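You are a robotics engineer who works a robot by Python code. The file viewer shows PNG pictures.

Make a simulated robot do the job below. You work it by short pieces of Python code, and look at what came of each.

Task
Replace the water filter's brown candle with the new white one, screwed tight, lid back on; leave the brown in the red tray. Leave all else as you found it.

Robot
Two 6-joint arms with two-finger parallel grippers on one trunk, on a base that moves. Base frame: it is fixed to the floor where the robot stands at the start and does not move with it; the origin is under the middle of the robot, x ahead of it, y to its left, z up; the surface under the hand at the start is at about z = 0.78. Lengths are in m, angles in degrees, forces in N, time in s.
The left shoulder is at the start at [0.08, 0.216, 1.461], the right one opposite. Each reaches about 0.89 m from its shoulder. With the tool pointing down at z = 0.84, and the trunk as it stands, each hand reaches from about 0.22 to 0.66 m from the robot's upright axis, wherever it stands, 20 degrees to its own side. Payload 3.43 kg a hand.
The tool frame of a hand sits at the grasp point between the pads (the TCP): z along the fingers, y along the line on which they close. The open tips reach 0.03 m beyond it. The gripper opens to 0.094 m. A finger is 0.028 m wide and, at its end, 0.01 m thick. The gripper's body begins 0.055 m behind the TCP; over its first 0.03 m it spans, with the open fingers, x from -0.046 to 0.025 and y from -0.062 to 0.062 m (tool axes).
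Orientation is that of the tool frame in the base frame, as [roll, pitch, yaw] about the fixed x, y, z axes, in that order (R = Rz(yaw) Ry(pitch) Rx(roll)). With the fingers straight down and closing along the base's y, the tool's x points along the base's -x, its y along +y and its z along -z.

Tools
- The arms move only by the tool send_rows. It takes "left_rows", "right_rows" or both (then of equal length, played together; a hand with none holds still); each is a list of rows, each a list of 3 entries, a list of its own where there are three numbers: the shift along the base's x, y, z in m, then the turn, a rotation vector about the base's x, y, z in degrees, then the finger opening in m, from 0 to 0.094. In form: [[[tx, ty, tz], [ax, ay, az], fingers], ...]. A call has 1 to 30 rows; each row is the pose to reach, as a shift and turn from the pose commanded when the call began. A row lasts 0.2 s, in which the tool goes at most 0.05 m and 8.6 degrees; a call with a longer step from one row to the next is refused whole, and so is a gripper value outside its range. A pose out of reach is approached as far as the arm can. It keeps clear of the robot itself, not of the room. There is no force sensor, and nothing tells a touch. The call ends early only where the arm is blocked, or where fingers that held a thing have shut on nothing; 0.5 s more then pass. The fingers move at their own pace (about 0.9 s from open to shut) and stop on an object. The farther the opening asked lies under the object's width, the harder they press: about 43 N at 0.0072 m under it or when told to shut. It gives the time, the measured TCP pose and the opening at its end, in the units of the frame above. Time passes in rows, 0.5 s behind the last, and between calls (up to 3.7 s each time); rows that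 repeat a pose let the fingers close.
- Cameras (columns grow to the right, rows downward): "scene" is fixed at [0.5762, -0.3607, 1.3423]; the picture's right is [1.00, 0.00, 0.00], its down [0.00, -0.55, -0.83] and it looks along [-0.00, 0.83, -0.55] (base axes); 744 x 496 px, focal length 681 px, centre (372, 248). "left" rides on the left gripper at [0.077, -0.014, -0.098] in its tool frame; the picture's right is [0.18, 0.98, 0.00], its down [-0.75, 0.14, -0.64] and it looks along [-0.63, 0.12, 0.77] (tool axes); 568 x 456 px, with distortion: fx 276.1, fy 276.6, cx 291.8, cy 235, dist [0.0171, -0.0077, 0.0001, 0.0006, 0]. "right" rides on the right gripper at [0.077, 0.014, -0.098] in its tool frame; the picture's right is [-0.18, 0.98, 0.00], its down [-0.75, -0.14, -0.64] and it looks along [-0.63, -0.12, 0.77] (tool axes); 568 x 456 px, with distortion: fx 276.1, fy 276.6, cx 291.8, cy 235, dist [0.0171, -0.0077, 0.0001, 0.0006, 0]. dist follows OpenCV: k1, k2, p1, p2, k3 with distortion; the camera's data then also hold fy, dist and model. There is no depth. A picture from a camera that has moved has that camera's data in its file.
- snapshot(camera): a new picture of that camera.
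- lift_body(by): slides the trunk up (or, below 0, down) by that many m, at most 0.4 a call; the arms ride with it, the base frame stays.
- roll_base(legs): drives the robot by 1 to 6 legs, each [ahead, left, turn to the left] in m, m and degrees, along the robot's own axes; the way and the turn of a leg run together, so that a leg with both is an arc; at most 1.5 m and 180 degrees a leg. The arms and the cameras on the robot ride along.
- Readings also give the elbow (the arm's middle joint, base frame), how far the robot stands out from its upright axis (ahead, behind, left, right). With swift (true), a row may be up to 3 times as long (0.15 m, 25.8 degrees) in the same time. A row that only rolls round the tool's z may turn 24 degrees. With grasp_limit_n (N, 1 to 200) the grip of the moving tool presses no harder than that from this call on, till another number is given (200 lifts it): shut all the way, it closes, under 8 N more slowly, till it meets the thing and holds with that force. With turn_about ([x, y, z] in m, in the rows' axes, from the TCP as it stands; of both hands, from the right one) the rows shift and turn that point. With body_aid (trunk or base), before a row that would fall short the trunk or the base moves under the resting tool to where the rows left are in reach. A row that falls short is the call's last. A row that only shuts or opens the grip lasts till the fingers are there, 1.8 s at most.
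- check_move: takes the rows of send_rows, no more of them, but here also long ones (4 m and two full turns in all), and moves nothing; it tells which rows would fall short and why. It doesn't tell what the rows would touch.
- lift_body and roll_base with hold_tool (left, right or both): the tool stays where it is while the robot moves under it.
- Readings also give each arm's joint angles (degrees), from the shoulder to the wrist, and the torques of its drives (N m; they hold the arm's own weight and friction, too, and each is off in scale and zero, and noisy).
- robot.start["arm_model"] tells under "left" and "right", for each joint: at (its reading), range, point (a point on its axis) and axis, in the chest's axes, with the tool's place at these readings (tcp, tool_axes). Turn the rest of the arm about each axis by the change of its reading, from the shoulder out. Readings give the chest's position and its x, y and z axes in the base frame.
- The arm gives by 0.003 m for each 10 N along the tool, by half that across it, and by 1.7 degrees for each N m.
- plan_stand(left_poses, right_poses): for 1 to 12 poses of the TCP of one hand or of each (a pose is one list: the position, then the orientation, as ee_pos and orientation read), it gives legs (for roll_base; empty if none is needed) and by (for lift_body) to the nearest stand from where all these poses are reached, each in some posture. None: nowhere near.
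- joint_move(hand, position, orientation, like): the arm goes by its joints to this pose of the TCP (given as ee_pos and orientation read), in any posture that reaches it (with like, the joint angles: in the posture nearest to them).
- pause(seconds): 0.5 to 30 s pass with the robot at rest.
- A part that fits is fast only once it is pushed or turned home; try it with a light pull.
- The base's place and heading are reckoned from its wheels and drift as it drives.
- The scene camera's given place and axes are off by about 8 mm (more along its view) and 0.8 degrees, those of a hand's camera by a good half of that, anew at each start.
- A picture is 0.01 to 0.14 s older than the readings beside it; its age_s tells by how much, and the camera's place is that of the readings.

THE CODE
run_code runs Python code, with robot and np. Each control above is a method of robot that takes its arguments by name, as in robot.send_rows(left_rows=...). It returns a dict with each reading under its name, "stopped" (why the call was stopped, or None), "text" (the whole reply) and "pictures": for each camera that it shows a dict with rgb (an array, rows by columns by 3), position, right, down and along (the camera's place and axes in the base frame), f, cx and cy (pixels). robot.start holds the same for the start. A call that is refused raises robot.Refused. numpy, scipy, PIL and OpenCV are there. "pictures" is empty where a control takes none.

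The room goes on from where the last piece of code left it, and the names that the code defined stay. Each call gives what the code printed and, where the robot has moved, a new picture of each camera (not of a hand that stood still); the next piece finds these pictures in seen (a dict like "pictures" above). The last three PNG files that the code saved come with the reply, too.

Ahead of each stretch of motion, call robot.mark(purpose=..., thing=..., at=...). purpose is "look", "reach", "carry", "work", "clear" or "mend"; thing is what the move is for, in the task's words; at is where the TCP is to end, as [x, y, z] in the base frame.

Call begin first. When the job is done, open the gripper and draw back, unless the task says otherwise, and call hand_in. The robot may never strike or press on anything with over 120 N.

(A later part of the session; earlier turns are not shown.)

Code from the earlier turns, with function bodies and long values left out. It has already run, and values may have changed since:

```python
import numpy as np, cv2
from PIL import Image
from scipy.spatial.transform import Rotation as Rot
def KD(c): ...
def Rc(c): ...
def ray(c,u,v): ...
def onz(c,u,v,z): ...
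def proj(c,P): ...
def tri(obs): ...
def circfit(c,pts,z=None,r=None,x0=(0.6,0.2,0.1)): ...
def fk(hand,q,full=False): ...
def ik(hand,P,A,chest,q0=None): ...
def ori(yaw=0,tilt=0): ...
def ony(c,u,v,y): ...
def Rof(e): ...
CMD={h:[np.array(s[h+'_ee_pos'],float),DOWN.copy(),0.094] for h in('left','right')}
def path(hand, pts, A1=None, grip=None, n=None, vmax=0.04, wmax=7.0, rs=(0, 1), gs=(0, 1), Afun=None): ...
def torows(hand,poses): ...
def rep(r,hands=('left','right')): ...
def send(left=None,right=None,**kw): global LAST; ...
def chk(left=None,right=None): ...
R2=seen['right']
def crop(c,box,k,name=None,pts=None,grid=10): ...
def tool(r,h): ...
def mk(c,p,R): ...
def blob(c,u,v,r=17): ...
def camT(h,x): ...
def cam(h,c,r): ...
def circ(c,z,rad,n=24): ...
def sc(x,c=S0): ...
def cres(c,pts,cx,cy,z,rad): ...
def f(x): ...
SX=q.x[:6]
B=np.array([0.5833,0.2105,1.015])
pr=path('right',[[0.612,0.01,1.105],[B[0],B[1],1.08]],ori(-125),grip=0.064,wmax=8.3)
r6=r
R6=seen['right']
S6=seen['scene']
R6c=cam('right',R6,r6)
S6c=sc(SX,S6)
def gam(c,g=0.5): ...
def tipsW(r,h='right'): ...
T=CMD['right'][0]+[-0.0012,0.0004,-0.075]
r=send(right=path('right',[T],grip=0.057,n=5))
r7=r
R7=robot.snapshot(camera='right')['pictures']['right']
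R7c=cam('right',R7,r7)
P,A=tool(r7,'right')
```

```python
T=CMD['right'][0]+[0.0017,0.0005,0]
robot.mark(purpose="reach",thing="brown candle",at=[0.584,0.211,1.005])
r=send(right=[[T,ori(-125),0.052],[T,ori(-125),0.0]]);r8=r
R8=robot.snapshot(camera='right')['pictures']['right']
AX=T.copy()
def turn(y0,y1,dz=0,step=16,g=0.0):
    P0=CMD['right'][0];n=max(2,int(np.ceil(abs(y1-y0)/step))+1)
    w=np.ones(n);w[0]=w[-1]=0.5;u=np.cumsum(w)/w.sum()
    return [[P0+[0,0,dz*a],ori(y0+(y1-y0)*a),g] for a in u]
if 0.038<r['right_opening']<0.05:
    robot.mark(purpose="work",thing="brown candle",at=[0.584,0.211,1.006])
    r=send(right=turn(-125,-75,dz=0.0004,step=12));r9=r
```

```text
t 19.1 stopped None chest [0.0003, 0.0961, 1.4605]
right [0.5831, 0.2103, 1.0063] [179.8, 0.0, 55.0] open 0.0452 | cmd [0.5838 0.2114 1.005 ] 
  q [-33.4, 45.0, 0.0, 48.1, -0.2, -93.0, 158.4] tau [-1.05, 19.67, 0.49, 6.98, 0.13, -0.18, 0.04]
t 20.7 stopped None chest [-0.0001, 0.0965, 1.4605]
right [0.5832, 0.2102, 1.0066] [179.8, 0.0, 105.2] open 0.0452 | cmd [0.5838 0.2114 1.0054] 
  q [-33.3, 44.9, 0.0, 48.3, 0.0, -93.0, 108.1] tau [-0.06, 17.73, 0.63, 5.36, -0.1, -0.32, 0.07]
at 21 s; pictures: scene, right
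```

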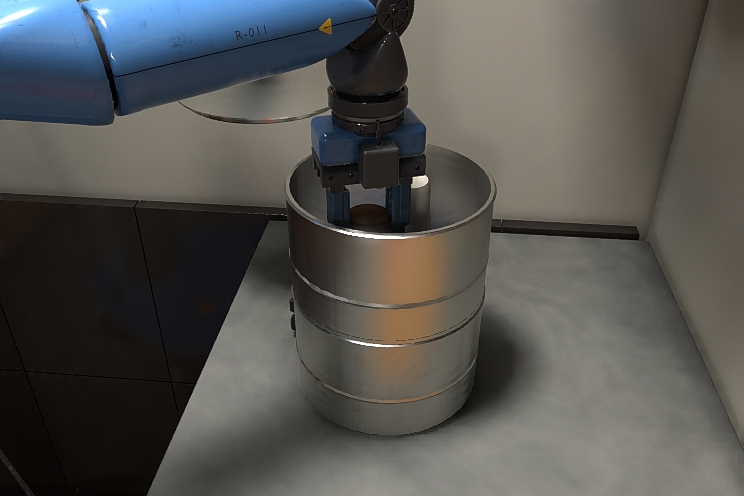

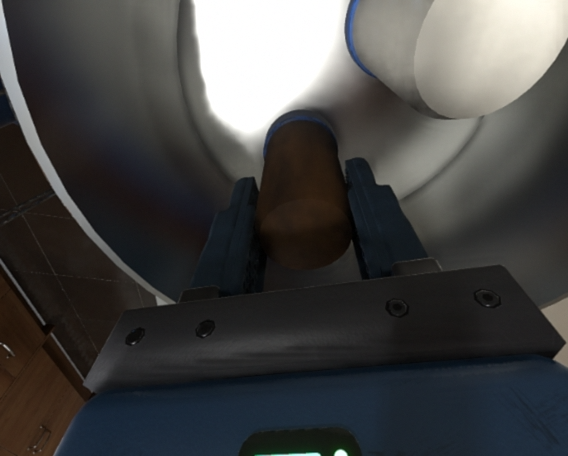

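```python
R9=seen['right'];S9=seen['scene']
def avg(name,n=6):
    ims=[robot.snapshot(camera=name)['pictures'][name] for _ in range(n)]
    c=dict(ims[0]);c['rgb']=np.mean([i['rgb'].astype(float) for i in ims],0).round().astype(np.uint8);return c
def side(ims,name):
    W=sum(i.width for i in ims);o=Image.new('RGB',(W,max(i.height for i in ims)));x=0
    for i in ims:o.paste(i,(x,0));x+=i.width
    o.save(name)
def gain(c,k): return np.clip(c['rgb'].astype(float)*k,0,255).astype(np.uint8)
side([crop(gain(c,3.5),(240,100,370,280),5) for c in(R8,R9)],'a.png')
side([crop(gain(c,2.5),(330,185,410,245),8) for c in(S6,S9)],'b.png')
```

```text
at 21 s; pictures: a.png, b.png
```

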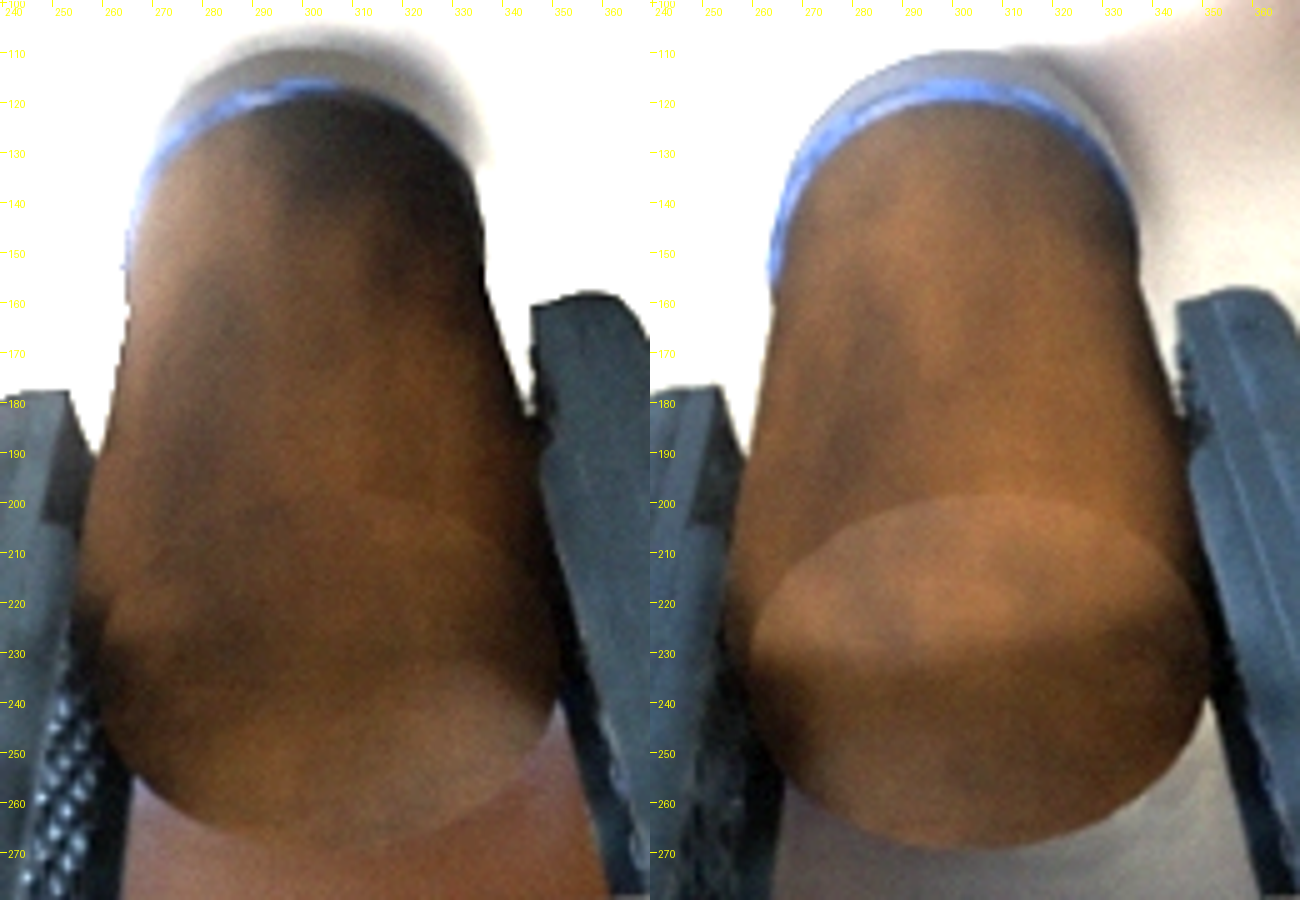

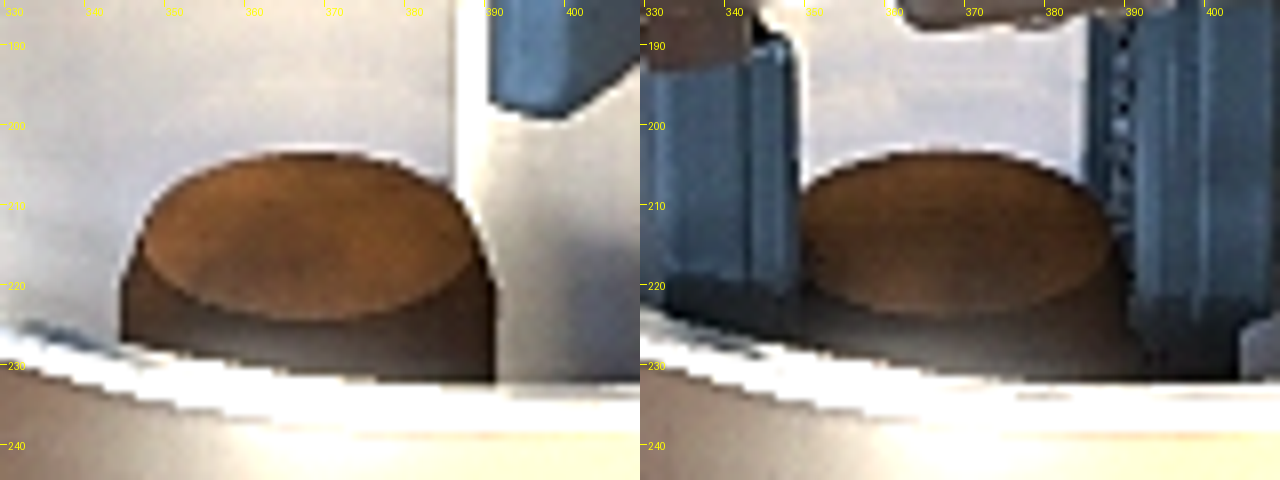

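```python
def torows(hand,poses):
    P0,A0,_=CMD[hand];out=[];prev=np.zeros(3)
    for p,A,g in poses:
        v=np.degrees(Rot.from_matrix(A@A0.T).as_rotvec());n=np.linalg.norm(v)
        if n>1e-6:
            alt=v-360*v/n
            if np.linalg.norm(alt-prev)<np.linalg.norm(v-prev): v=alt
        prev=v;out.append([[float(x) for x in p-P0],[float(x) for x in v],float(g)])
    return out
pr=turn(-75,198,dz=0.0035,step=18)
t=chk(right=pr)
if 'every row' in t:
    robot.mark(purpose="work",thing="brown candle",at=[0.584,0.211,1.009])
    r=send(right=pr);r10=r
```

```text
every row is in reach
t 24.4 stopped None chest [0.0003, 0.0962, 1.4605]
right [0.5835, 0.2106, 1.0072] [179.8, 0.0, 18.2] open 0.0452 | cmd [0.5838 0.2114 1.0089] 
  q [-33.4, 45.1, 0.0, 48.2, -0.2, -93.4, -164.8] tau [0.99, 23.91, 1.25, 8.16, -0.1, 0.19, 0.02]
at 24 s; pictures: scene, right
```

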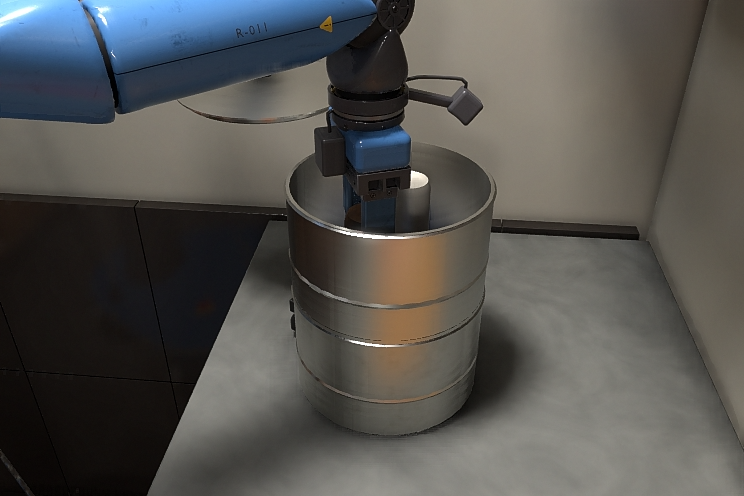

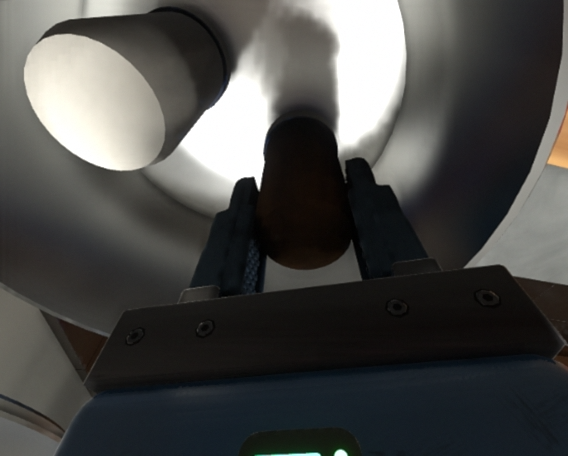

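```python
R10=seen['right'];S10=seen['scene']
x=robot.snapshot(camera='scene');print(x.keys())
def shift(a,b,box):
    A=cv2.cvtColor(a['rgb'],cv2.COLOR_RGB2GRAY).astype(np.float32)[box[1]:box[3],box[0]:box[2]]
    Bm=cv2.cvtColor(b['rgb'],cv2.COLOR_RGB2GRAY).astype(np.float32)[box[1]:box[3],box[0]:box[2]]
    cc,W=cv2.findTransformECC(A,Bm,np.eye(2,3,dtype=np.float32),cv2.MOTION_TRANSLATION,(3,200,1e-6),None,3);return W[:,2],round(cc,3)
print('wrist',shift(S9,S10,(360,0,420,60)),'rim',shift(S9,S10,(440,160,505,240)),'tap',shift(S9,S10,(280,290,310,345)))
side([crop(gain(c,k),(240,100,370,280),5) for c,k in((R9,3),(R10,7))],'a.png')
side([crop(gain(c,2.5),(330,185,410,245),8) for c in(S6,S10)],'b.png')
```

```text
dict_keys(['stopped', 'text', 'taken', 'pictures'])
wrist (array([ 0.434 , -2.0383], dtype=float32), 0.985) rim (array([0.0184, 0.1017], dtype=float32), 0.991) tap (array([-0.0098, -0.0306], dtype=float32), 0.999)
at 24 s; pictures: a.png, b.png
```

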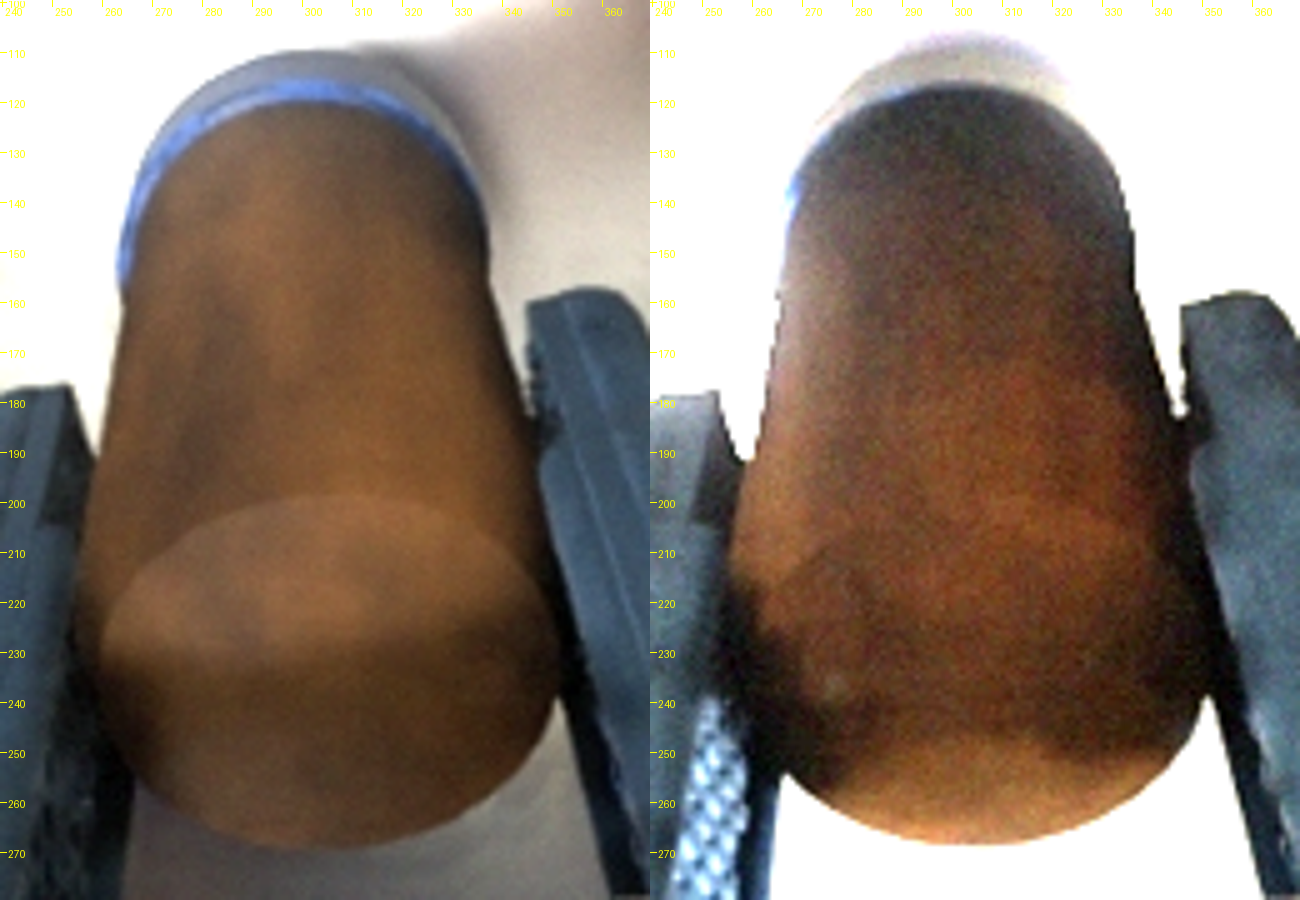

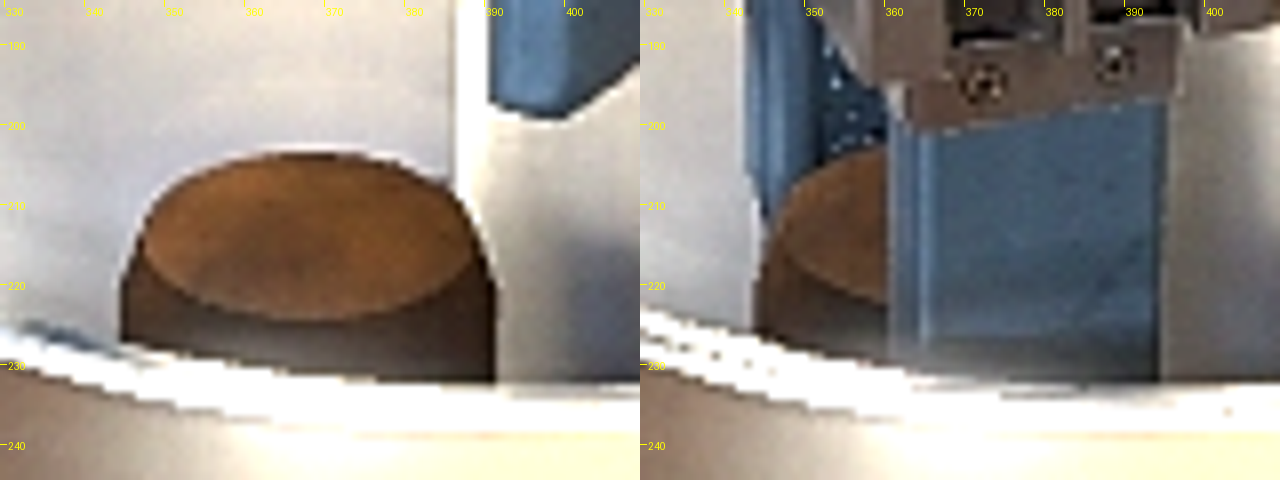

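```python
robot.mark(purpose="work",thing="brown candle",at=[0.584,0.211,1.011])
P=CMD['right'][0]
r=send(right=[[P+[0,0,0.002],ori(198),0.0]]);r11=r
S11=robot.snapshot(camera='scene')['pictures']['scene']
print('wrist',shift(S10,S11,(360,0,420,60)),'rim',shift(S10,S11,(440,160,505,240)),'tap',shift(S10,S11,(280,290,310,345)),'candle',shift(S10,S11,(338,205,359,226)))
```

```text
t 24.7 stopped None chest [0.0016, 0.0964, 1.4611]
right [0.5834, 0.2107, 1.0073] [179.7, 0.0, 18.0] open 0.0452 | cmd [0.5838 0.2114 1.0109] 
  q [-33.4, 44.9, 0.0, 48.7, -0.2, -93.6, -164.7] tau [-0.08, 24.0, 0.88, 9.21, -0.19, 0.08, 0.06]
wrist (array([ 0.0374, -0.0376], dtype=float32), 0.999) rim (array([ 0.0767, -0.0367], dtype=float32), 0.998) tap (array([ 0.0012, -0.0128], dtype=float32), 0.999) candle (array([0.0401, 0.0336], dtype=float32), 0.998)
at 25 s; pictures: scene
```

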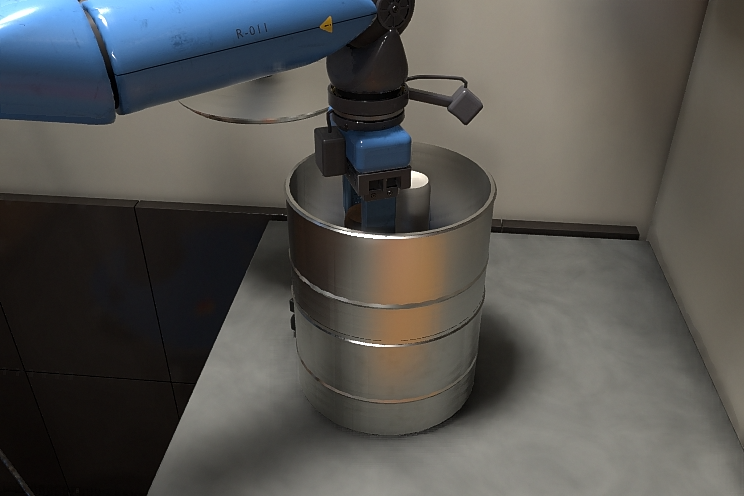

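```python
r=robot.pause(seconds=0.5);rep(r,['right'])
S11=robot.snapshot(camera='scene')['pictures']['scene']
print('wrist',shift(S10,S11,(360,0,420,60)),'rim',shift(S10,S11,(440,160,505,240)),'tap',shift(S10,S11,(280,290,310,345)),'candle',shift(S10,S11,(338,205,359,226)))
```

```text
t 25.2 stopped None chest [0.0014, 0.0963, 1.4612]
right [0.5834, 0.2108, 1.0074] [179.6, 0.1, 18.0] open 0.0452 | cmd [0.5838 0.2114 1.0109] 
  q [-33.4, 45.0, 0.0, 48.6, -0.2, -93.6, -164.6] tau [0.08, 25.23, 1.07, 8.89, -0.15, -0.03, 0.07]
wrist (array([ 0.0963, -0.2268], dtype=float32), 0.997) rim (array([-0.023 , -0.1251], dtype=float32), 0.997) tap (array([ 0.0012, -0.0111], dtype=float32), 0.999) candle (array([-0.0269, -0.0794], dtype=float32), 0.997)
at 25 s; pictures: scene
```

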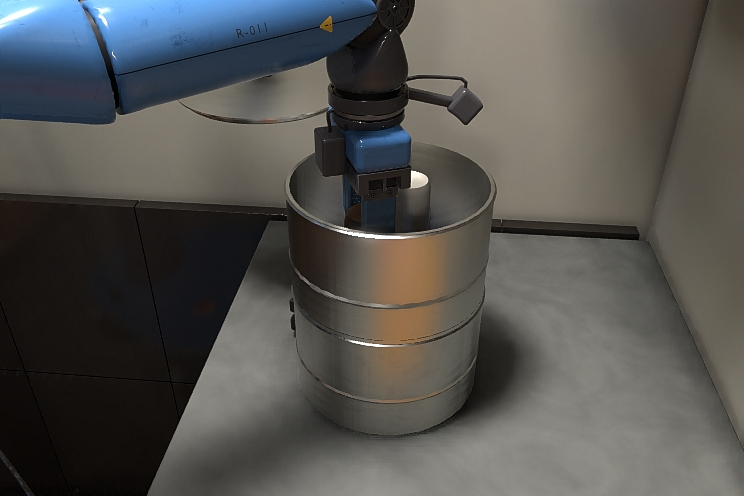

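```python
robot.mark(purpose="work",thing="brown candle",at=[0.584,0.211,1.007])
P=AX+[0,0,0.0012]
r=send(right=[[P,ori(198),0.0],[P,ori(198),0.055]])
if r['right_opening']>0.051:
    pr=turn(198,-125,step=21,g=0.055)
    r=send(right=pr+[[P,ori(-125),0.0]]);r12=r
    R12=robot.snapshot(camera='right')['pictures']['right'];S12=robot.snapshot(camera='scene')['pictures']['scene']
    if 0.043<r['right_opening']<0.047:
        r=send(right=turn(-125,35,dz=0.003,step=18));r13=r
        S13=robot.snapshot(camera='scene')['pictures']['scene']
        print('wrist',shift(S12,S13,(360,0,420,60)),'rim',shift(S12,S13,(440,160,505,240)))
```

```text
t 26.5 stopped None chest [-0.0008, 0.0974, 1.4602]
right [0.5841, 0.2103, 1.0058] [179.7, 0.1, 18.0] open 0.0552 | cmd [0.5838 0.2114 1.0062] 
  q [-33.3, 45.4, 0.0, 47.2, -0.2, -92.8, -164.7] tau [0.33, 21.37, 1.03, 7.46, -0.24, 0.03, 0.04]
t 31.4 stopped None chest [-0.001, 0.0972, 1.4602]
right [0.5845, 0.2116, 1.0069] [-179.9, 0.1, 54.7] open 0.0447 | cmd [0.5838 0.2114 1.0062] 
  q [-33.3, 45.4, 0.0, 47.6, 0.0, -93.1, 158.5] tau [-0.28, 20.48, 1.03, 6.55, -0.11, 0.3, 0.09]
t 33.8 stopped None chest [0.0006, 0.0984, 1.4597]
right [0.5841, 0.2106, 1.0075] [180.0, 0.0, -145.1] open 0.0447 | cmd [0.5838 0.2114 1.0092] 
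  q [-33.2, 45.1, 0.0, 48.3, 0.0, -93.2, -1.8] tau [0.99, 20.96, 1.11, 6.62, -0.42, -0.19, 0.04]
wrist (array([-0.3926, -0.7982], dtype=float32), 0.996) rim (array([-0.3043,  0.0672], dtype=float32), 0.987)
at 34 s; pictures: scene, right
```

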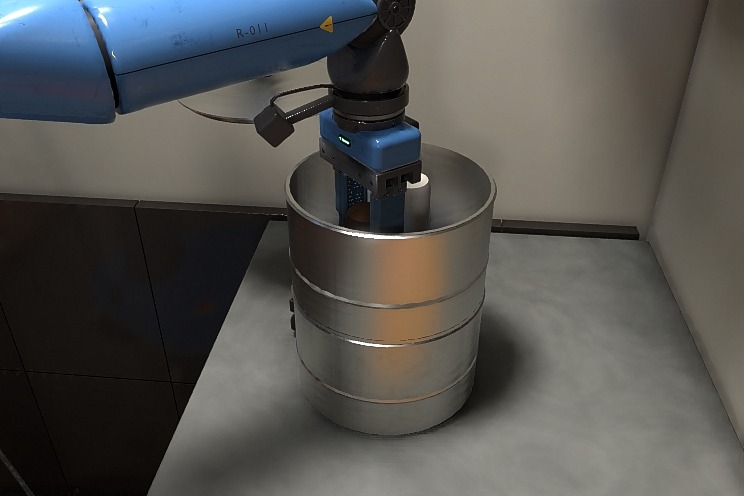

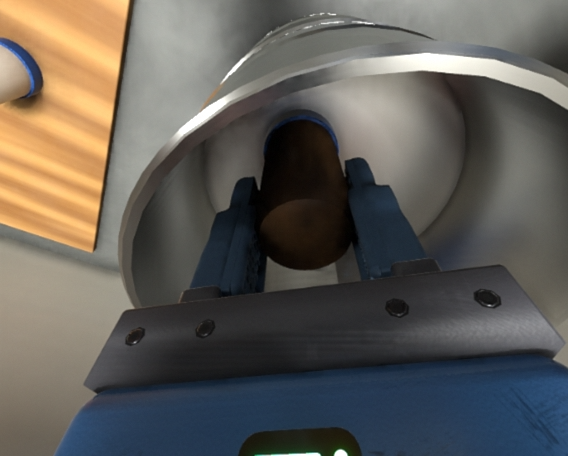

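```python
S13=avg('scene',3);R13=seen['right']
print('wrist',shift(S12,S13,(360,0,420,60)),shift(S9,S13,(360,0,420,60)),'rim',shift(S6,S13,(440,160,505,240)),'tap',shift(S6,S13,(280,290,310,345)))
side([crop(gain(c,2.5),(330,185,410,245),6) for c in(S6,S12,S13)],'b.png')
for x in (r7,r8,r9,r10,r11,r12,r13):
    P,A=fk('right',x['right_joint angles']);print(P,x['chest position'],x['chest axes'][2],x['right_ee_pos'],x['right_joint torques'])
```

```text
wrist (array([-0.3855, -0.8153], dtype=float32), 0.996) (array([ 1.1294, -2.1093], dtype=float32), 0.996) rim (array([-0.3073, -0.044 ], dtype=float32), 0.983) tap (array([-0.0092,  0.0097], dtype=float32), 0.999)
[ 0.5813  0.1142 -0.4549] [0.0004, 0.0972, 1.4602] [0.0005, 0.0003, 1.0] [0.5819, 0.2108, 1.0059] [0.44, 20.6, 1.03, 7.82, -0.12, 0.03, 0.04]
[ 0.5826  0.115  -0.4545] [0.0003, 0.0961, 1.4605] [0.0005, 0.0001, 1.0] [0.5831, 0.2103, 1.0063] [-1.05, 19.67, 0.49, 6.98, 0.13, -0.18, 0.04]
[ 0.5828  0.1147 -0.4545] [-0.0001, 0.0965, 1.4605] [0.0002, 0.0003, 1.0] [0.5832, 0.2102, 1.0066] [-0.06, 17.73, 0.63, 5.36, -0.1, -0.32, 0.07]
[ 0.5824  0.1149 -0.4529] [0.0003, 0.0962, 1.4605] [0.0006, 0.0002, 1.0] [0.5835, 0.2106, 1.0072] [0.99, 23.91, 1.25, 8.16, -0.1, 0.19, 0.02]
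[ 0.5821  0.1147 -0.4522] [0.0016, 0.0964, 1.4611] [0.0012, 0.0004, 1.0] [0.5834, 0.2107, 1.0073] [-0.08, 24.0, 0.88, 9.21, -0.19, 0.08, 0.06]
[ 0.5835  0.1152 -0.4531] [-0.001, 0.0972, 1.4602] [0.0002, 0.0001, 1.0] [0.5845, 0.2116, 1.0069] [-0.28, 20.48, 1.03, 6.55, -0.11, 0.3, 0.09]
[ 0.5842  0.1144 -0.4524] [0.0006, 0.0984, 1.4597] [0.0003, 0.0006, 1.0] [0.5841, 0.2106, 1.0075] [0.99, 20.96, 1.11, 6.62, -0.42, -0.19, 0.04]
at 34 s; pictures: b.png
```

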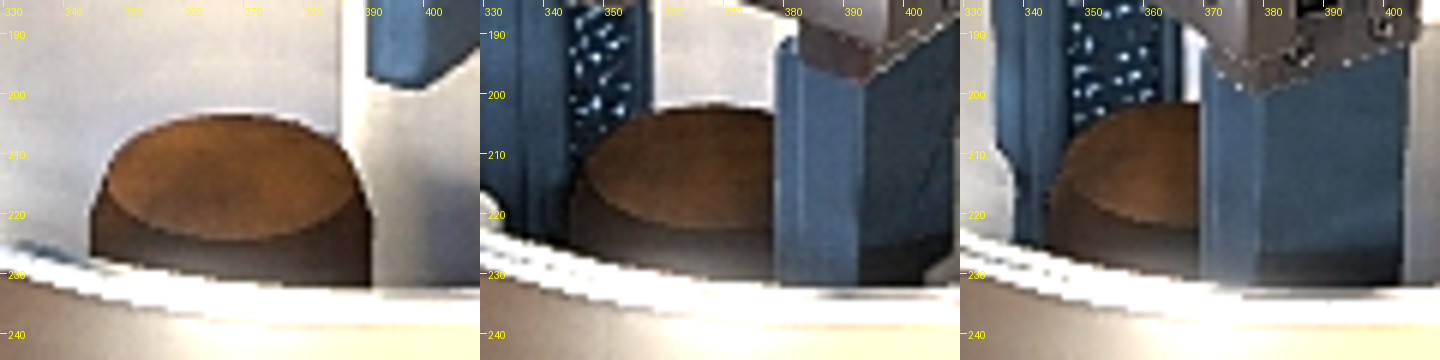

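```python
robot.mark(purpose="work",thing="brown candle",at=[0.584,0.211,1.012])
r=send(right=turn(35,198,dz=0.003,step=18));r14=r
S14=robot.snapshot(camera='scene')['pictures']['scene']
print('wrist',shift(S13,S14,(360,0,420,60)),'rim',shift(S6,S14,(440,160,505,240)))
side([crop(gain(c,2.5),(330,185,410,245),6) for c in(S6,S10,S14)],'b.png')
```

```text
t 36.3 stopped None chest [0.0016, 0.0976, 1.46]
right [0.5837, 0.21, 1.0088] [179.8, 0.2, 18.0] open 0.0447 | cmd [0.5838 0.2114 1.0122] 
  q [-33.3, 44.8, 0.0, 49.1, -0.1, -94.0, -164.8] tau [-0.16, 25.51, 1.0, 10.06, -0.27, 0.27, 0.08]
wrist (array([ 0.0312, -1.1027], dtype=float32), 0.997) rim (array([-0.5491,  0.027 ], dtype=float32), 0.996)
at 36 s; pictures: scene, right, b.png
```

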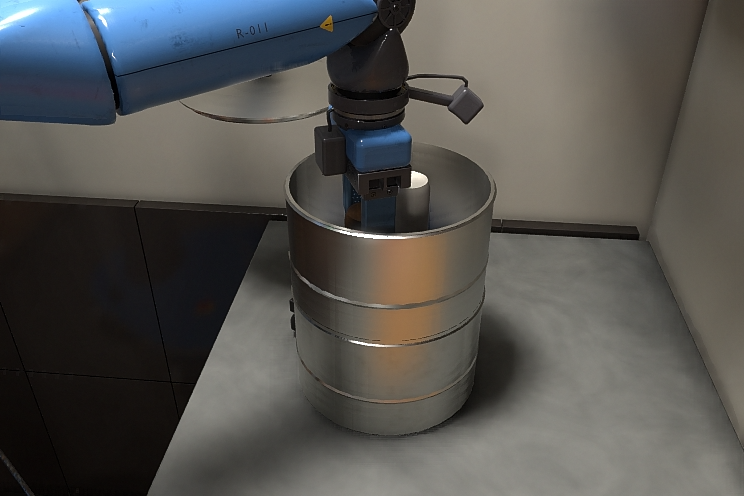

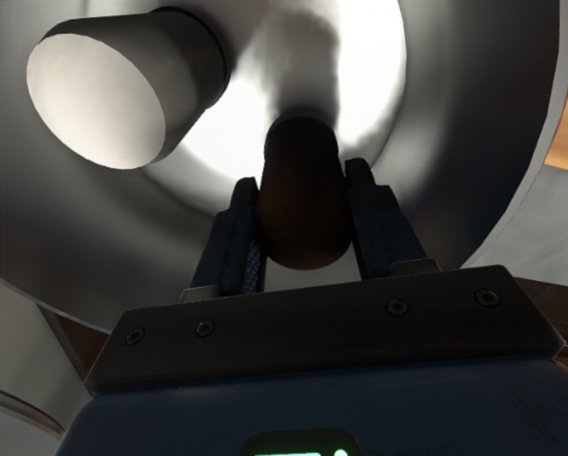

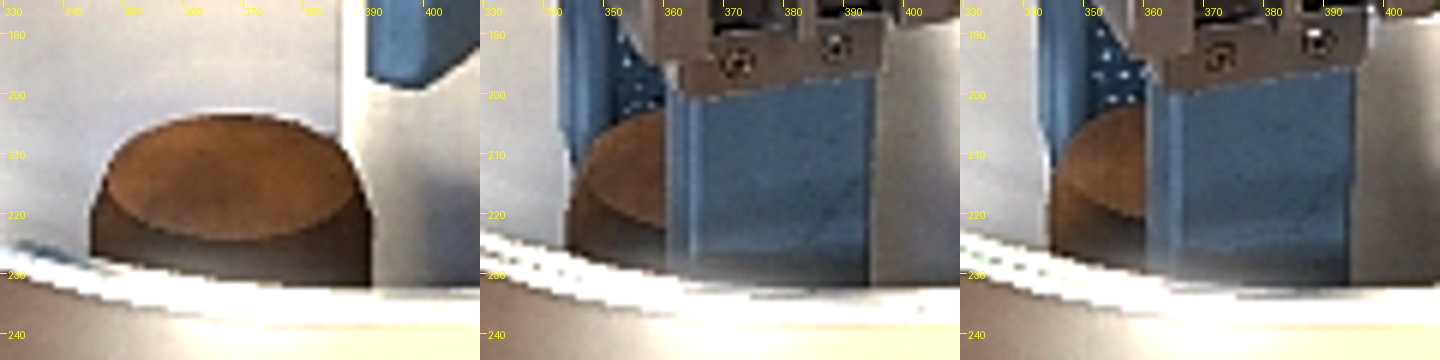

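```python
robot.mark(purpose="work",thing="brown candle",at=[0.584,0.211,1.012])
P=AX+[-0.0004,0,0.0025]
r=send(right=[[P,ori(198),0.0],[P,ori(198),0.055]])
if r['right_opening']>0.051:
    pr=turn(198,-125,step=21,g=0.055)
    r=send(right=pr+[[P,ori(-125),0.0]]);r15=r
    R15=robot.snapshot(camera='right')['pictures']['right'];S15=robot.snapshot(camera='scene')['pictures']['scene']
    if 0.043<r['right_opening']<0.047:
        r=send(right=turn(-125,45,dz=0.0055,step=18));r16=r
        S16=robot.snapshot(camera='scene')['pictures']['scene']
        print('wrist',shift(S15,S16,(360,0,420,60)),'rim',shift(S6,S16,(440,160,505,240)))
        side([crop(gain(c,2.5),(330,185,410,245),6) for c in(S6,S15,S16)],'b.png')
```

```text
t 37.2 stopped None chest [0.0003, 0.0975, 1.4607]
right [0.5833, 0.2103, 1.0078] [179.9, 0.1, 17.9] open 0.0547 | cmd [0.5834 0.2114 1.0075] 
  q [-33.3, 45.1, 0.0, 48.2, 0.0, -93.4, -164.7] tau [0.16, 20.19, 0.67, 7.61, -0.17, 0.01, 0.17]
t 42.2 stopped None chest [0.0003, 0.0971, 1.4607]
right [0.5832, 0.2103, 1.0073] [-180.0, 0.4, 55.0] open 0.0452 | cmd [0.5834 0.2114 1.0075] 
  q [-33.4, 45.3, 0.0, 47.7, -0.1, -93.2, 158.2] tau [-0.23, 21.49, 1.1, 7.72, -0.14, 0.18, 0.07]
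t 44.8 stopped None chest [0.0019, 0.0968, 1.4608]
right [0.5838, 0.2104, 1.0109] [-179.8, -0.5, -134.9] open 0.0452 | cmd [0.5834 0.2114 1.013 ] 
  q [-33.4, 45.4, 0.0, 48.3, -0.2, -94.1, -11.8] tau [0.45, 25.76, 0.74, 9.99, 0.08, -0.17, 0.09]
wrist (array([ 1.4107, -3.5965], dtype=float32), 0.983) rim (array([-0.3022, -0.8868], dtype=float32), 0.961)
at 45 s; pictures: scene, right, b.png
```

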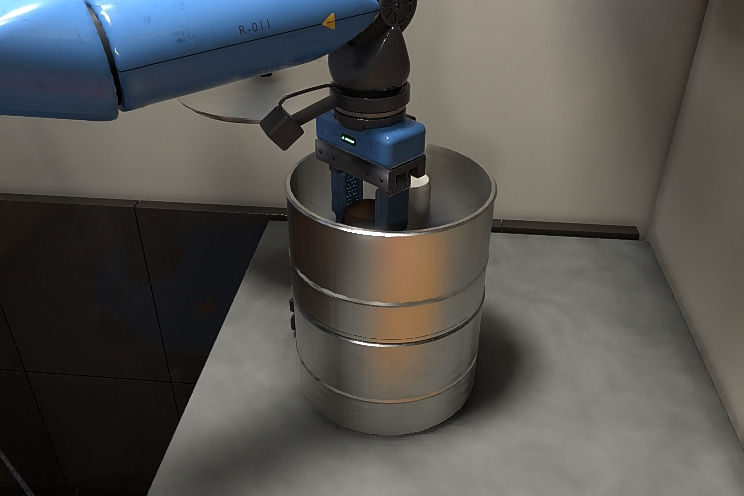

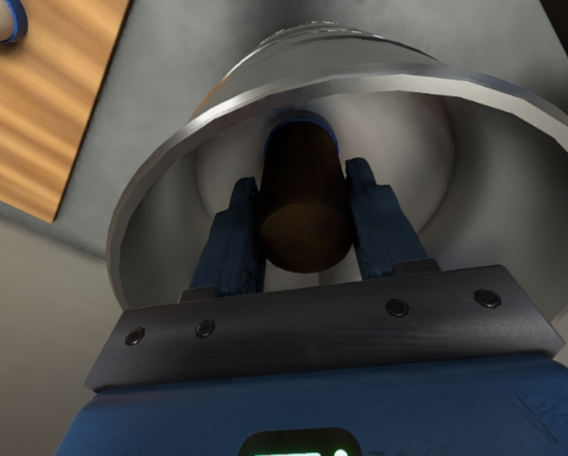

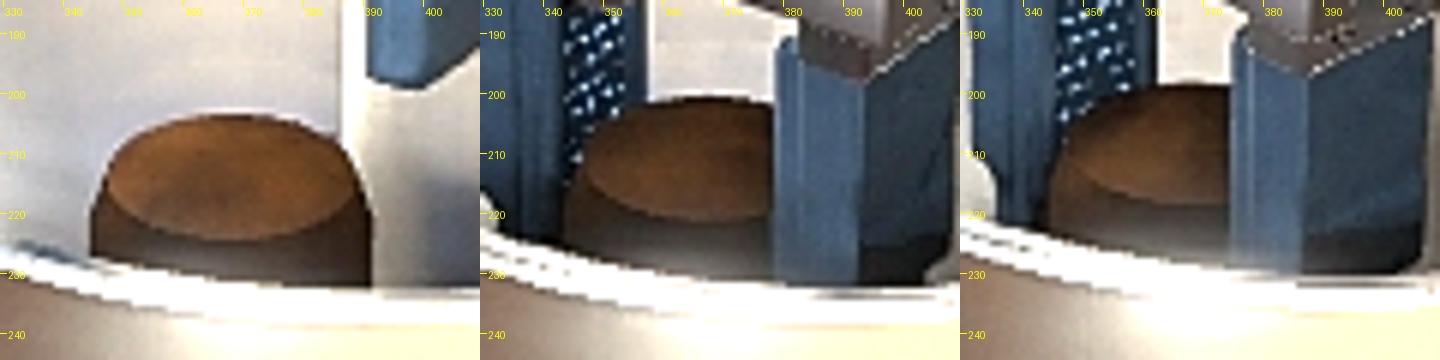

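```python
robot.mark(purpose="work",thing="brown candle",at=[0.584,0.211,1.011])
pr=turn(45,198,dz=0,step=18)
for i,p in enumerate(pr): p[0]=p[0]+[0,0,-0.0016*min(1,(i+1)/2)]
r=send(right=pr);r17=r
S17=robot.snapshot(camera='scene')['pictures']['scene']
print('wrist',shift(S15,S17,(360,0,420,60)),'rim',shift(S6,S17,(440,160,505,240)),'near rim',shift(S15,S17,(330,231,420,245)))
side([crop(gain(c,2.5),(330,185,410,245),6) for c in(S10,S14,S17)],'b.png')
```

```text
t 47.1 stopped None chest [0.002, 0.0962, 1.4606]
right [0.5848, 0.2117, 1.0095] [-180.0, 0.3, 18.0] open 0.0452 | cmd [0.5834 0.2114 1.0114] 
  q [-33.3, 45.0, 0.0, 48.6, 0.1, -93.9, -164.7] tau [-0.08, 24.15, 0.73, 9.87, -0.1, 0.07, 0.1]
wrist (array([ 0.0315, -1.9249], dtype=float32), 0.999) rim (array([-0.7621, -0.1758], dtype=float32), 0.993) near rim (array([-0.1859,  0.0556], dtype=float32), 0.991)
at 47 s; pictures: scene, right, b.png
```

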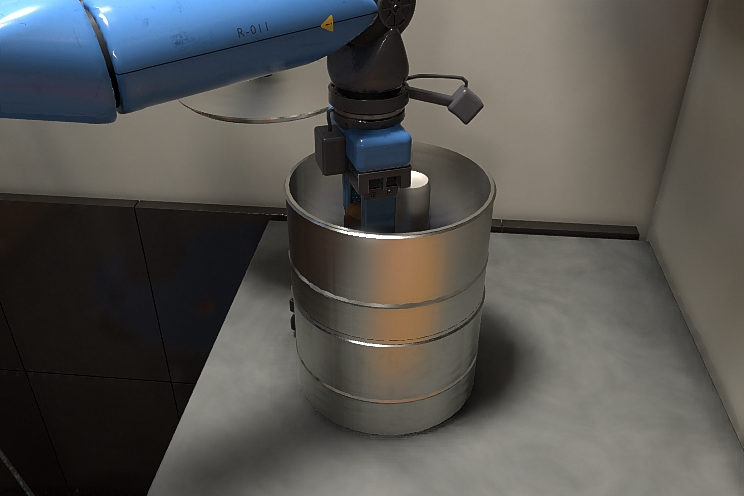

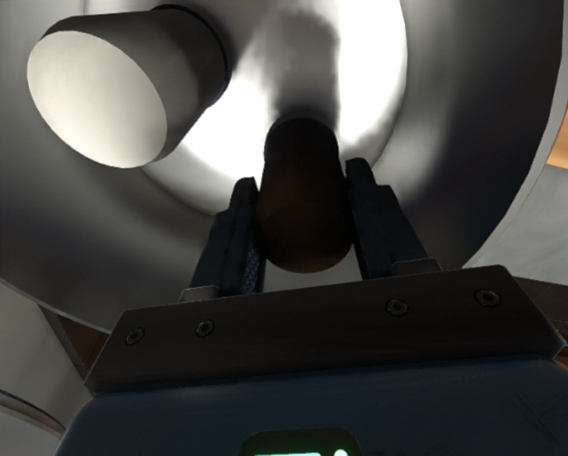

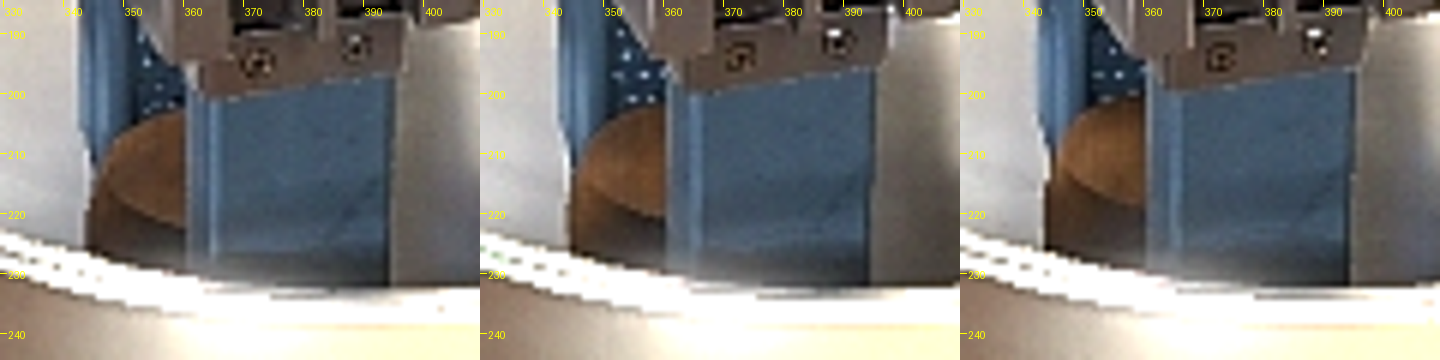

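```python
robot.mark(purpose="work",thing="brown candle",at=[0.584,0.211,1.013])
P=AX+[-0.0005,0,0.0042]
r=send(right=[[P,ori(198),0.0],[P,ori(198),0.055]])
if r['right_opening']>0.051:
    pr=turn(198,-125,step=21,g=0.055)
    r=send(right=pr+[[P,ori(-125),0.0]]);r18=r
    R18=robot.snapshot(camera='right')['pictures']['right'];S18=robot.snapshot(camera='scene')['pictures']['scene']
    if 0.043<r['right_opening']<0.047:
        r=send(right=turn(-125,35,dz=0.0035,step=18));r19=r
        S19=robot.snapshot(camera='scene')['pictures']['scene']
        print('wrist',shift(S18,S19,(360,0,420,60)),'rim',shift(S6,S19,(440,160,505,240)),'near rim',shift(S15,S19,(330,231,420,245)))
        side([crop(gain(c,2.5),(330,185,410,245),6) for c in(S15,S18,S19)],'b.png')
```

```text
t 48.2 stopped None chest [0.0005, 0.0977, 1.461]
right [0.5833, 0.2105, 1.0092] [180.0, 0.0, 17.9] open 0.0556 | cmd [0.5833 0.2114 1.0092] 
  q [-33.3, 45.0, 0.0, 48.7, 0.0, -93.7, -164.8] tau [-0.38, 20.43, 0.57, 7.61, -0.18, 0.04, 0.09]
t 53.2 stopped None chest [0.0003, 0.0977, 1.461]
right [0.5834, 0.2098, 1.0091] [179.8, 0.1, 54.7] open 0.0451 | cmd [0.5833 0.2114 1.0092] 
  q [-33.4, 44.9, 0.0, 48.7, -0.2, -93.6, 158.5] tau [-0.07, 22.02, 1.15, 7.78, -0.16, 0.19, 0.1]
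t 55.6 stopped None chest [0.0022, 0.0963, 1.4604]
right [0.5838, 0.2097, 1.01] [179.9, 0.0, -145.1] open 0.0451 | cmd [0.5833 0.2114 1.0127] 
  q [-33.3, 44.8, 0.0, 49.2, 0.1, -93.9, -1.8] tau [-0.58, 23.46, 1.03, 9.15, 0.02, -0.58, 0.03]
wrist (array([ 2.113 , -0.8475], dtype=float32), 0.996) rim (array([-0.6698,  0.1287], dtype=float32), 0.992) near rim (array([0.1154, 0.6063], dtype=float32), 0.978)
at 56 s; pictures: scene, right, b.png
```

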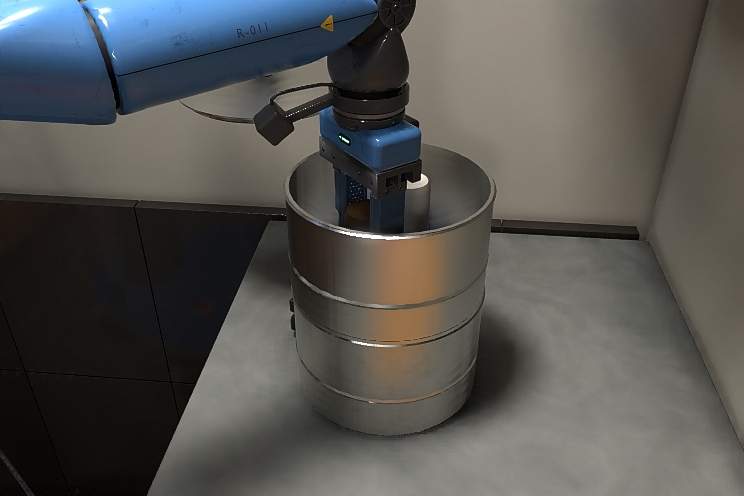

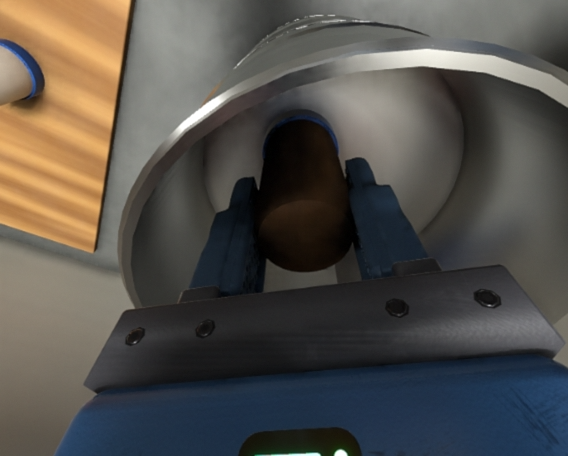

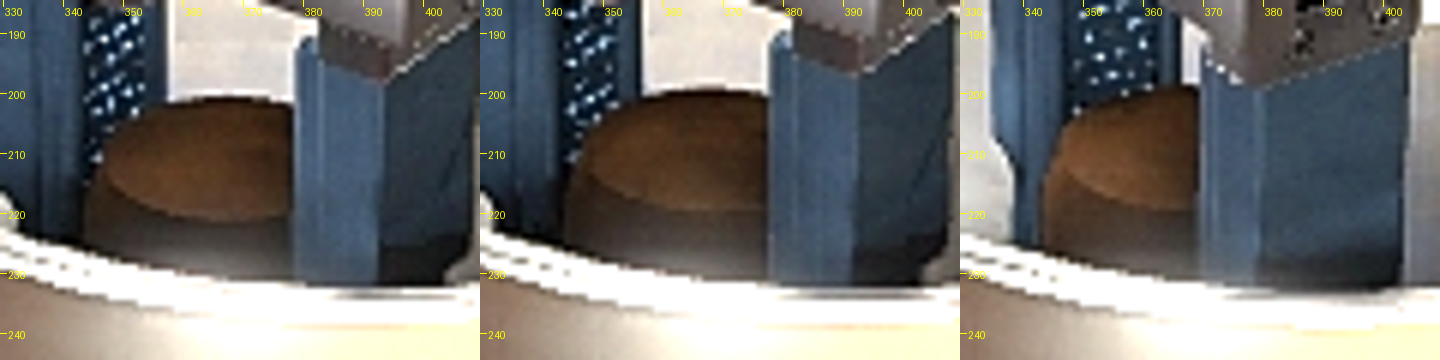

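```python
robot.mark(purpose="work",thing="brown candle",at=[0.584,0.211,1.0135])
r=send(right=turn(35,198,dz=0.0009,step=18));r20=r
S20=robot.snapshot(camera='scene')['pictures']['scene']
print('wrist',shift(S18,S20,(360,0,420,60)),'rim',shift(S6,S20,(440,160,505,240)),'near rim',shift(S15,S20,(330,231,420,245)))
side([crop(gain(c,2.5),(330,185,410,245),6) for c in(S14,S17,S20)],'b.png')
```

```text
t 58.1 stopped None chest [0.0019, 0.0961, 1.4604]
right [0.5841, 0.2099, 1.0104] [179.9, 0.4, 17.9] open 0.0451 | cmd [0.5833 0.2114 1.0136] 
  q [-33.3, 45.2, 0.0, 48.7, -0.1, -94.3, -164.7] tau [-0.36, 25.95, 0.51, 9.62, 0.05, 0.1, 0.08]
wrist (array([ 2.3802, -2.7183], dtype=float32), 0.982) rim (array([ 0.3202, -0.1564], dtype=float32), 0.971) near rim (array([ 2.6008, -0.1905], dtype=float32), 0.977)
at 58 s; pictures: scene, right, b.png
```

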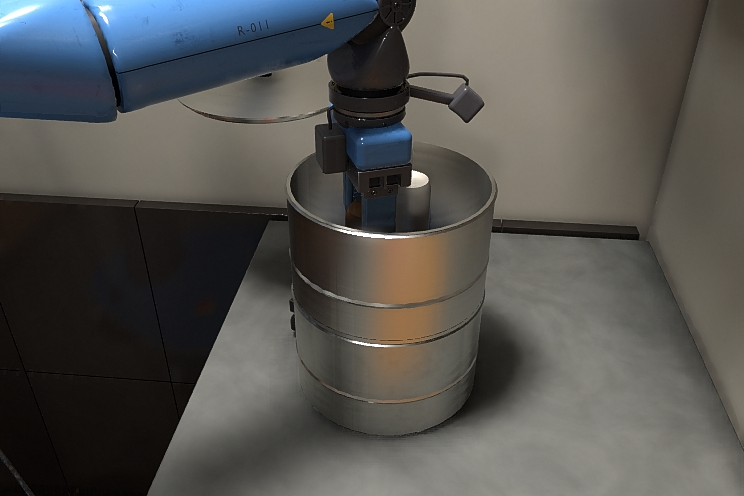

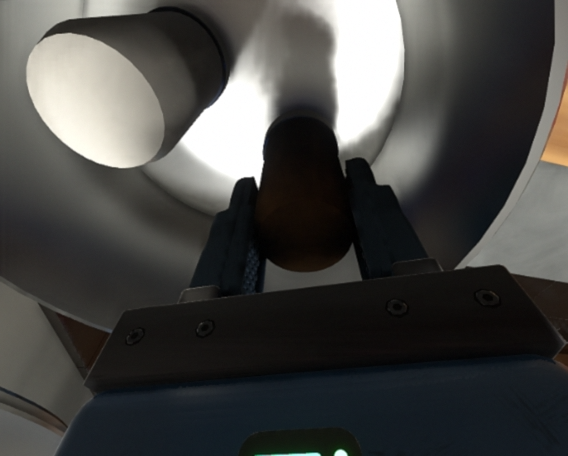

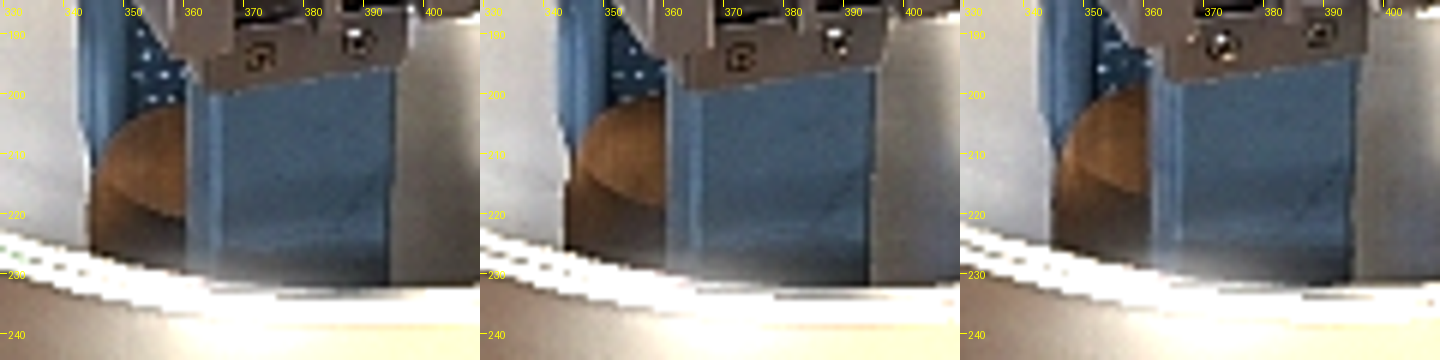

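```python
robot.mark(purpose="work",thing="brown candle",at=[0.584,0.211,1.014])
P=AX+[-0.0005,-0.0003,0.0055]
r=send(right=[[P,ori(198),0.0],[P,ori(198),0.055]])
if r['right_opening']>0.051:
    pr=turn(198,-125,step=21,g=0.055)
    r=send(right=pr+[[P,ori(-125),0.0]]);r21=r
    R21=robot.snapshot(camera='right')['pictures']['right'];S21=robot.snapshot(camera='scene')['pictures']['scene']
    if 0.043<r['right_opening']<0.047:
        r=send(right=turn(-125,55,dz=0.0033,step=18));r22=r
        S22=robot.snapshot(camera='scene')['pictures']['scene']
        print('wrist',shift(S21,S22,(360,0,420,60)),'rim',shift(S6,S22,(440,160,505,240)),'near rim',shift(S15,S22,(330,231,420,245)))
        side([crop(gain(c,2.5),(330,185,410,245),6) for c in(S18,S21,S22)],'b.png')
```

```text
t 59.2 stopped None chest [-0.0003, 0.0973, 1.4603]
right [0.5824, 0.21, 1.0097] [180.0, 0.1, 17.9] open 0.0551 | cmd [0.5833 0.2111 1.0105] 
  q [-33.3, 45.0, 0.0, 49.0, 0.0, -94.1, -164.7] tau [-0.06, 20.95, 1.11, 7.2, -0.12, 0.02, 0.04]
t 64.1 stopped None chest [0.0002, 0.0972, 1.4603]
right [0.5819, 0.2092, 1.0098] [-179.7, 0.0, 54.8] open 0.0452 | cmd [0.5833 0.2111 1.0105] 
  q [-33.2, 44.9, 0.0, 49.0, 0.1, -93.9, 158.4] tau [-0.72, 20.12, 0.5, 7.66, 0.12, -0.17, 0.12]
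t 66.8 stopped None chest [0.0002, 0.0975, 1.4603]
right [0.5837, 0.2117, 1.0135] [-179.8, 0.1, -124.8] open 0.0452 | cmd [0.5833 0.2111 1.0138] 
  q [-33.3, 44.9, 0.0, 49.8, 0.0, -94.6, -22.0] tau [-0.1, 20.52, 0.62, 7.63, -0.23, -0.13, 0.08]
wrist (array([-0.2658, -6.5249], dtype=float32), 0.997) rim (array([-0.8854,  0.3235], dtype=float32), 0.979) near rim (array([-0.0703,  0.9091], dtype=float32), 0.988)
at 67 s; pictures: scene, right, b.png
```

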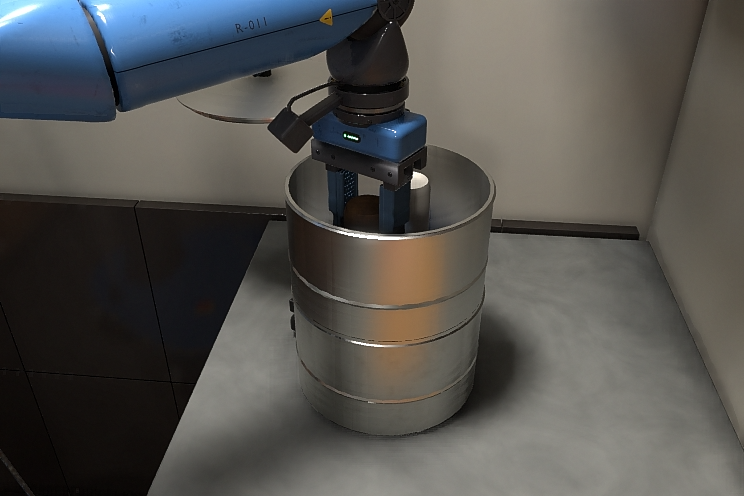

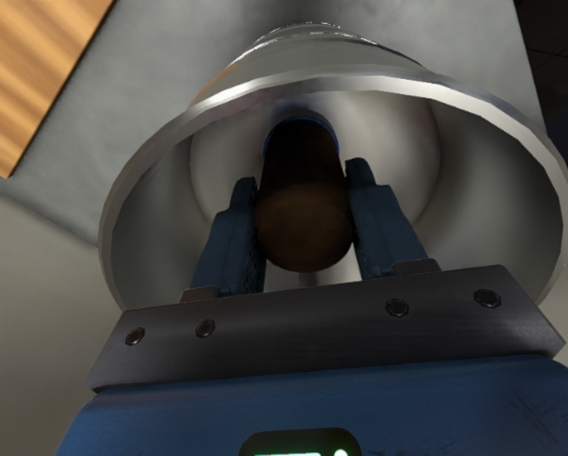

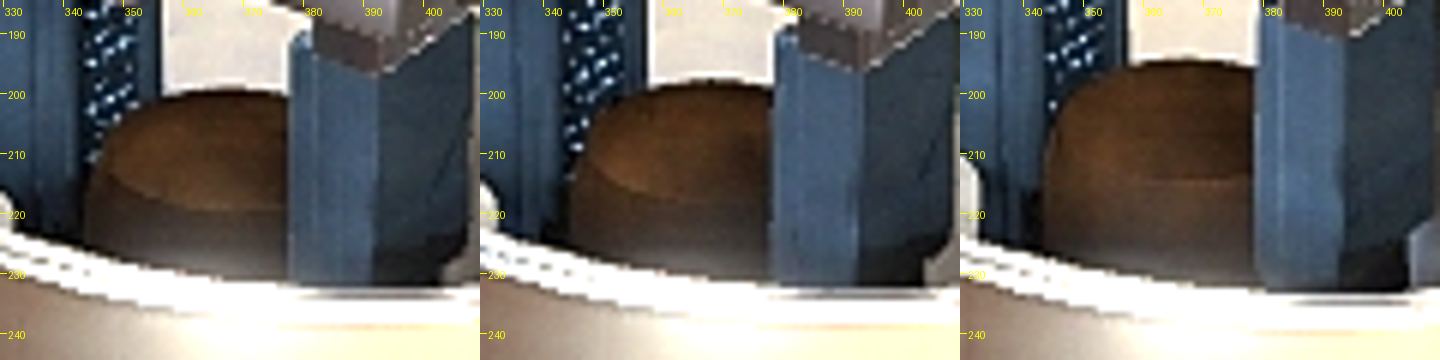

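```python
R22=seen['right'];R22c=cam('right',R22,r22);R13c=cam('right',R13,r13);AXF=CMD['right'][0].copy()
crop(R2,(0,210,190,335),6,'a.png')
side([crop(R2,(250,225,315,300),8),crop(R13,(0,28,65,110),8)],'b.png')
```

```text
at 67 s; pictures: a.png, b.png
```

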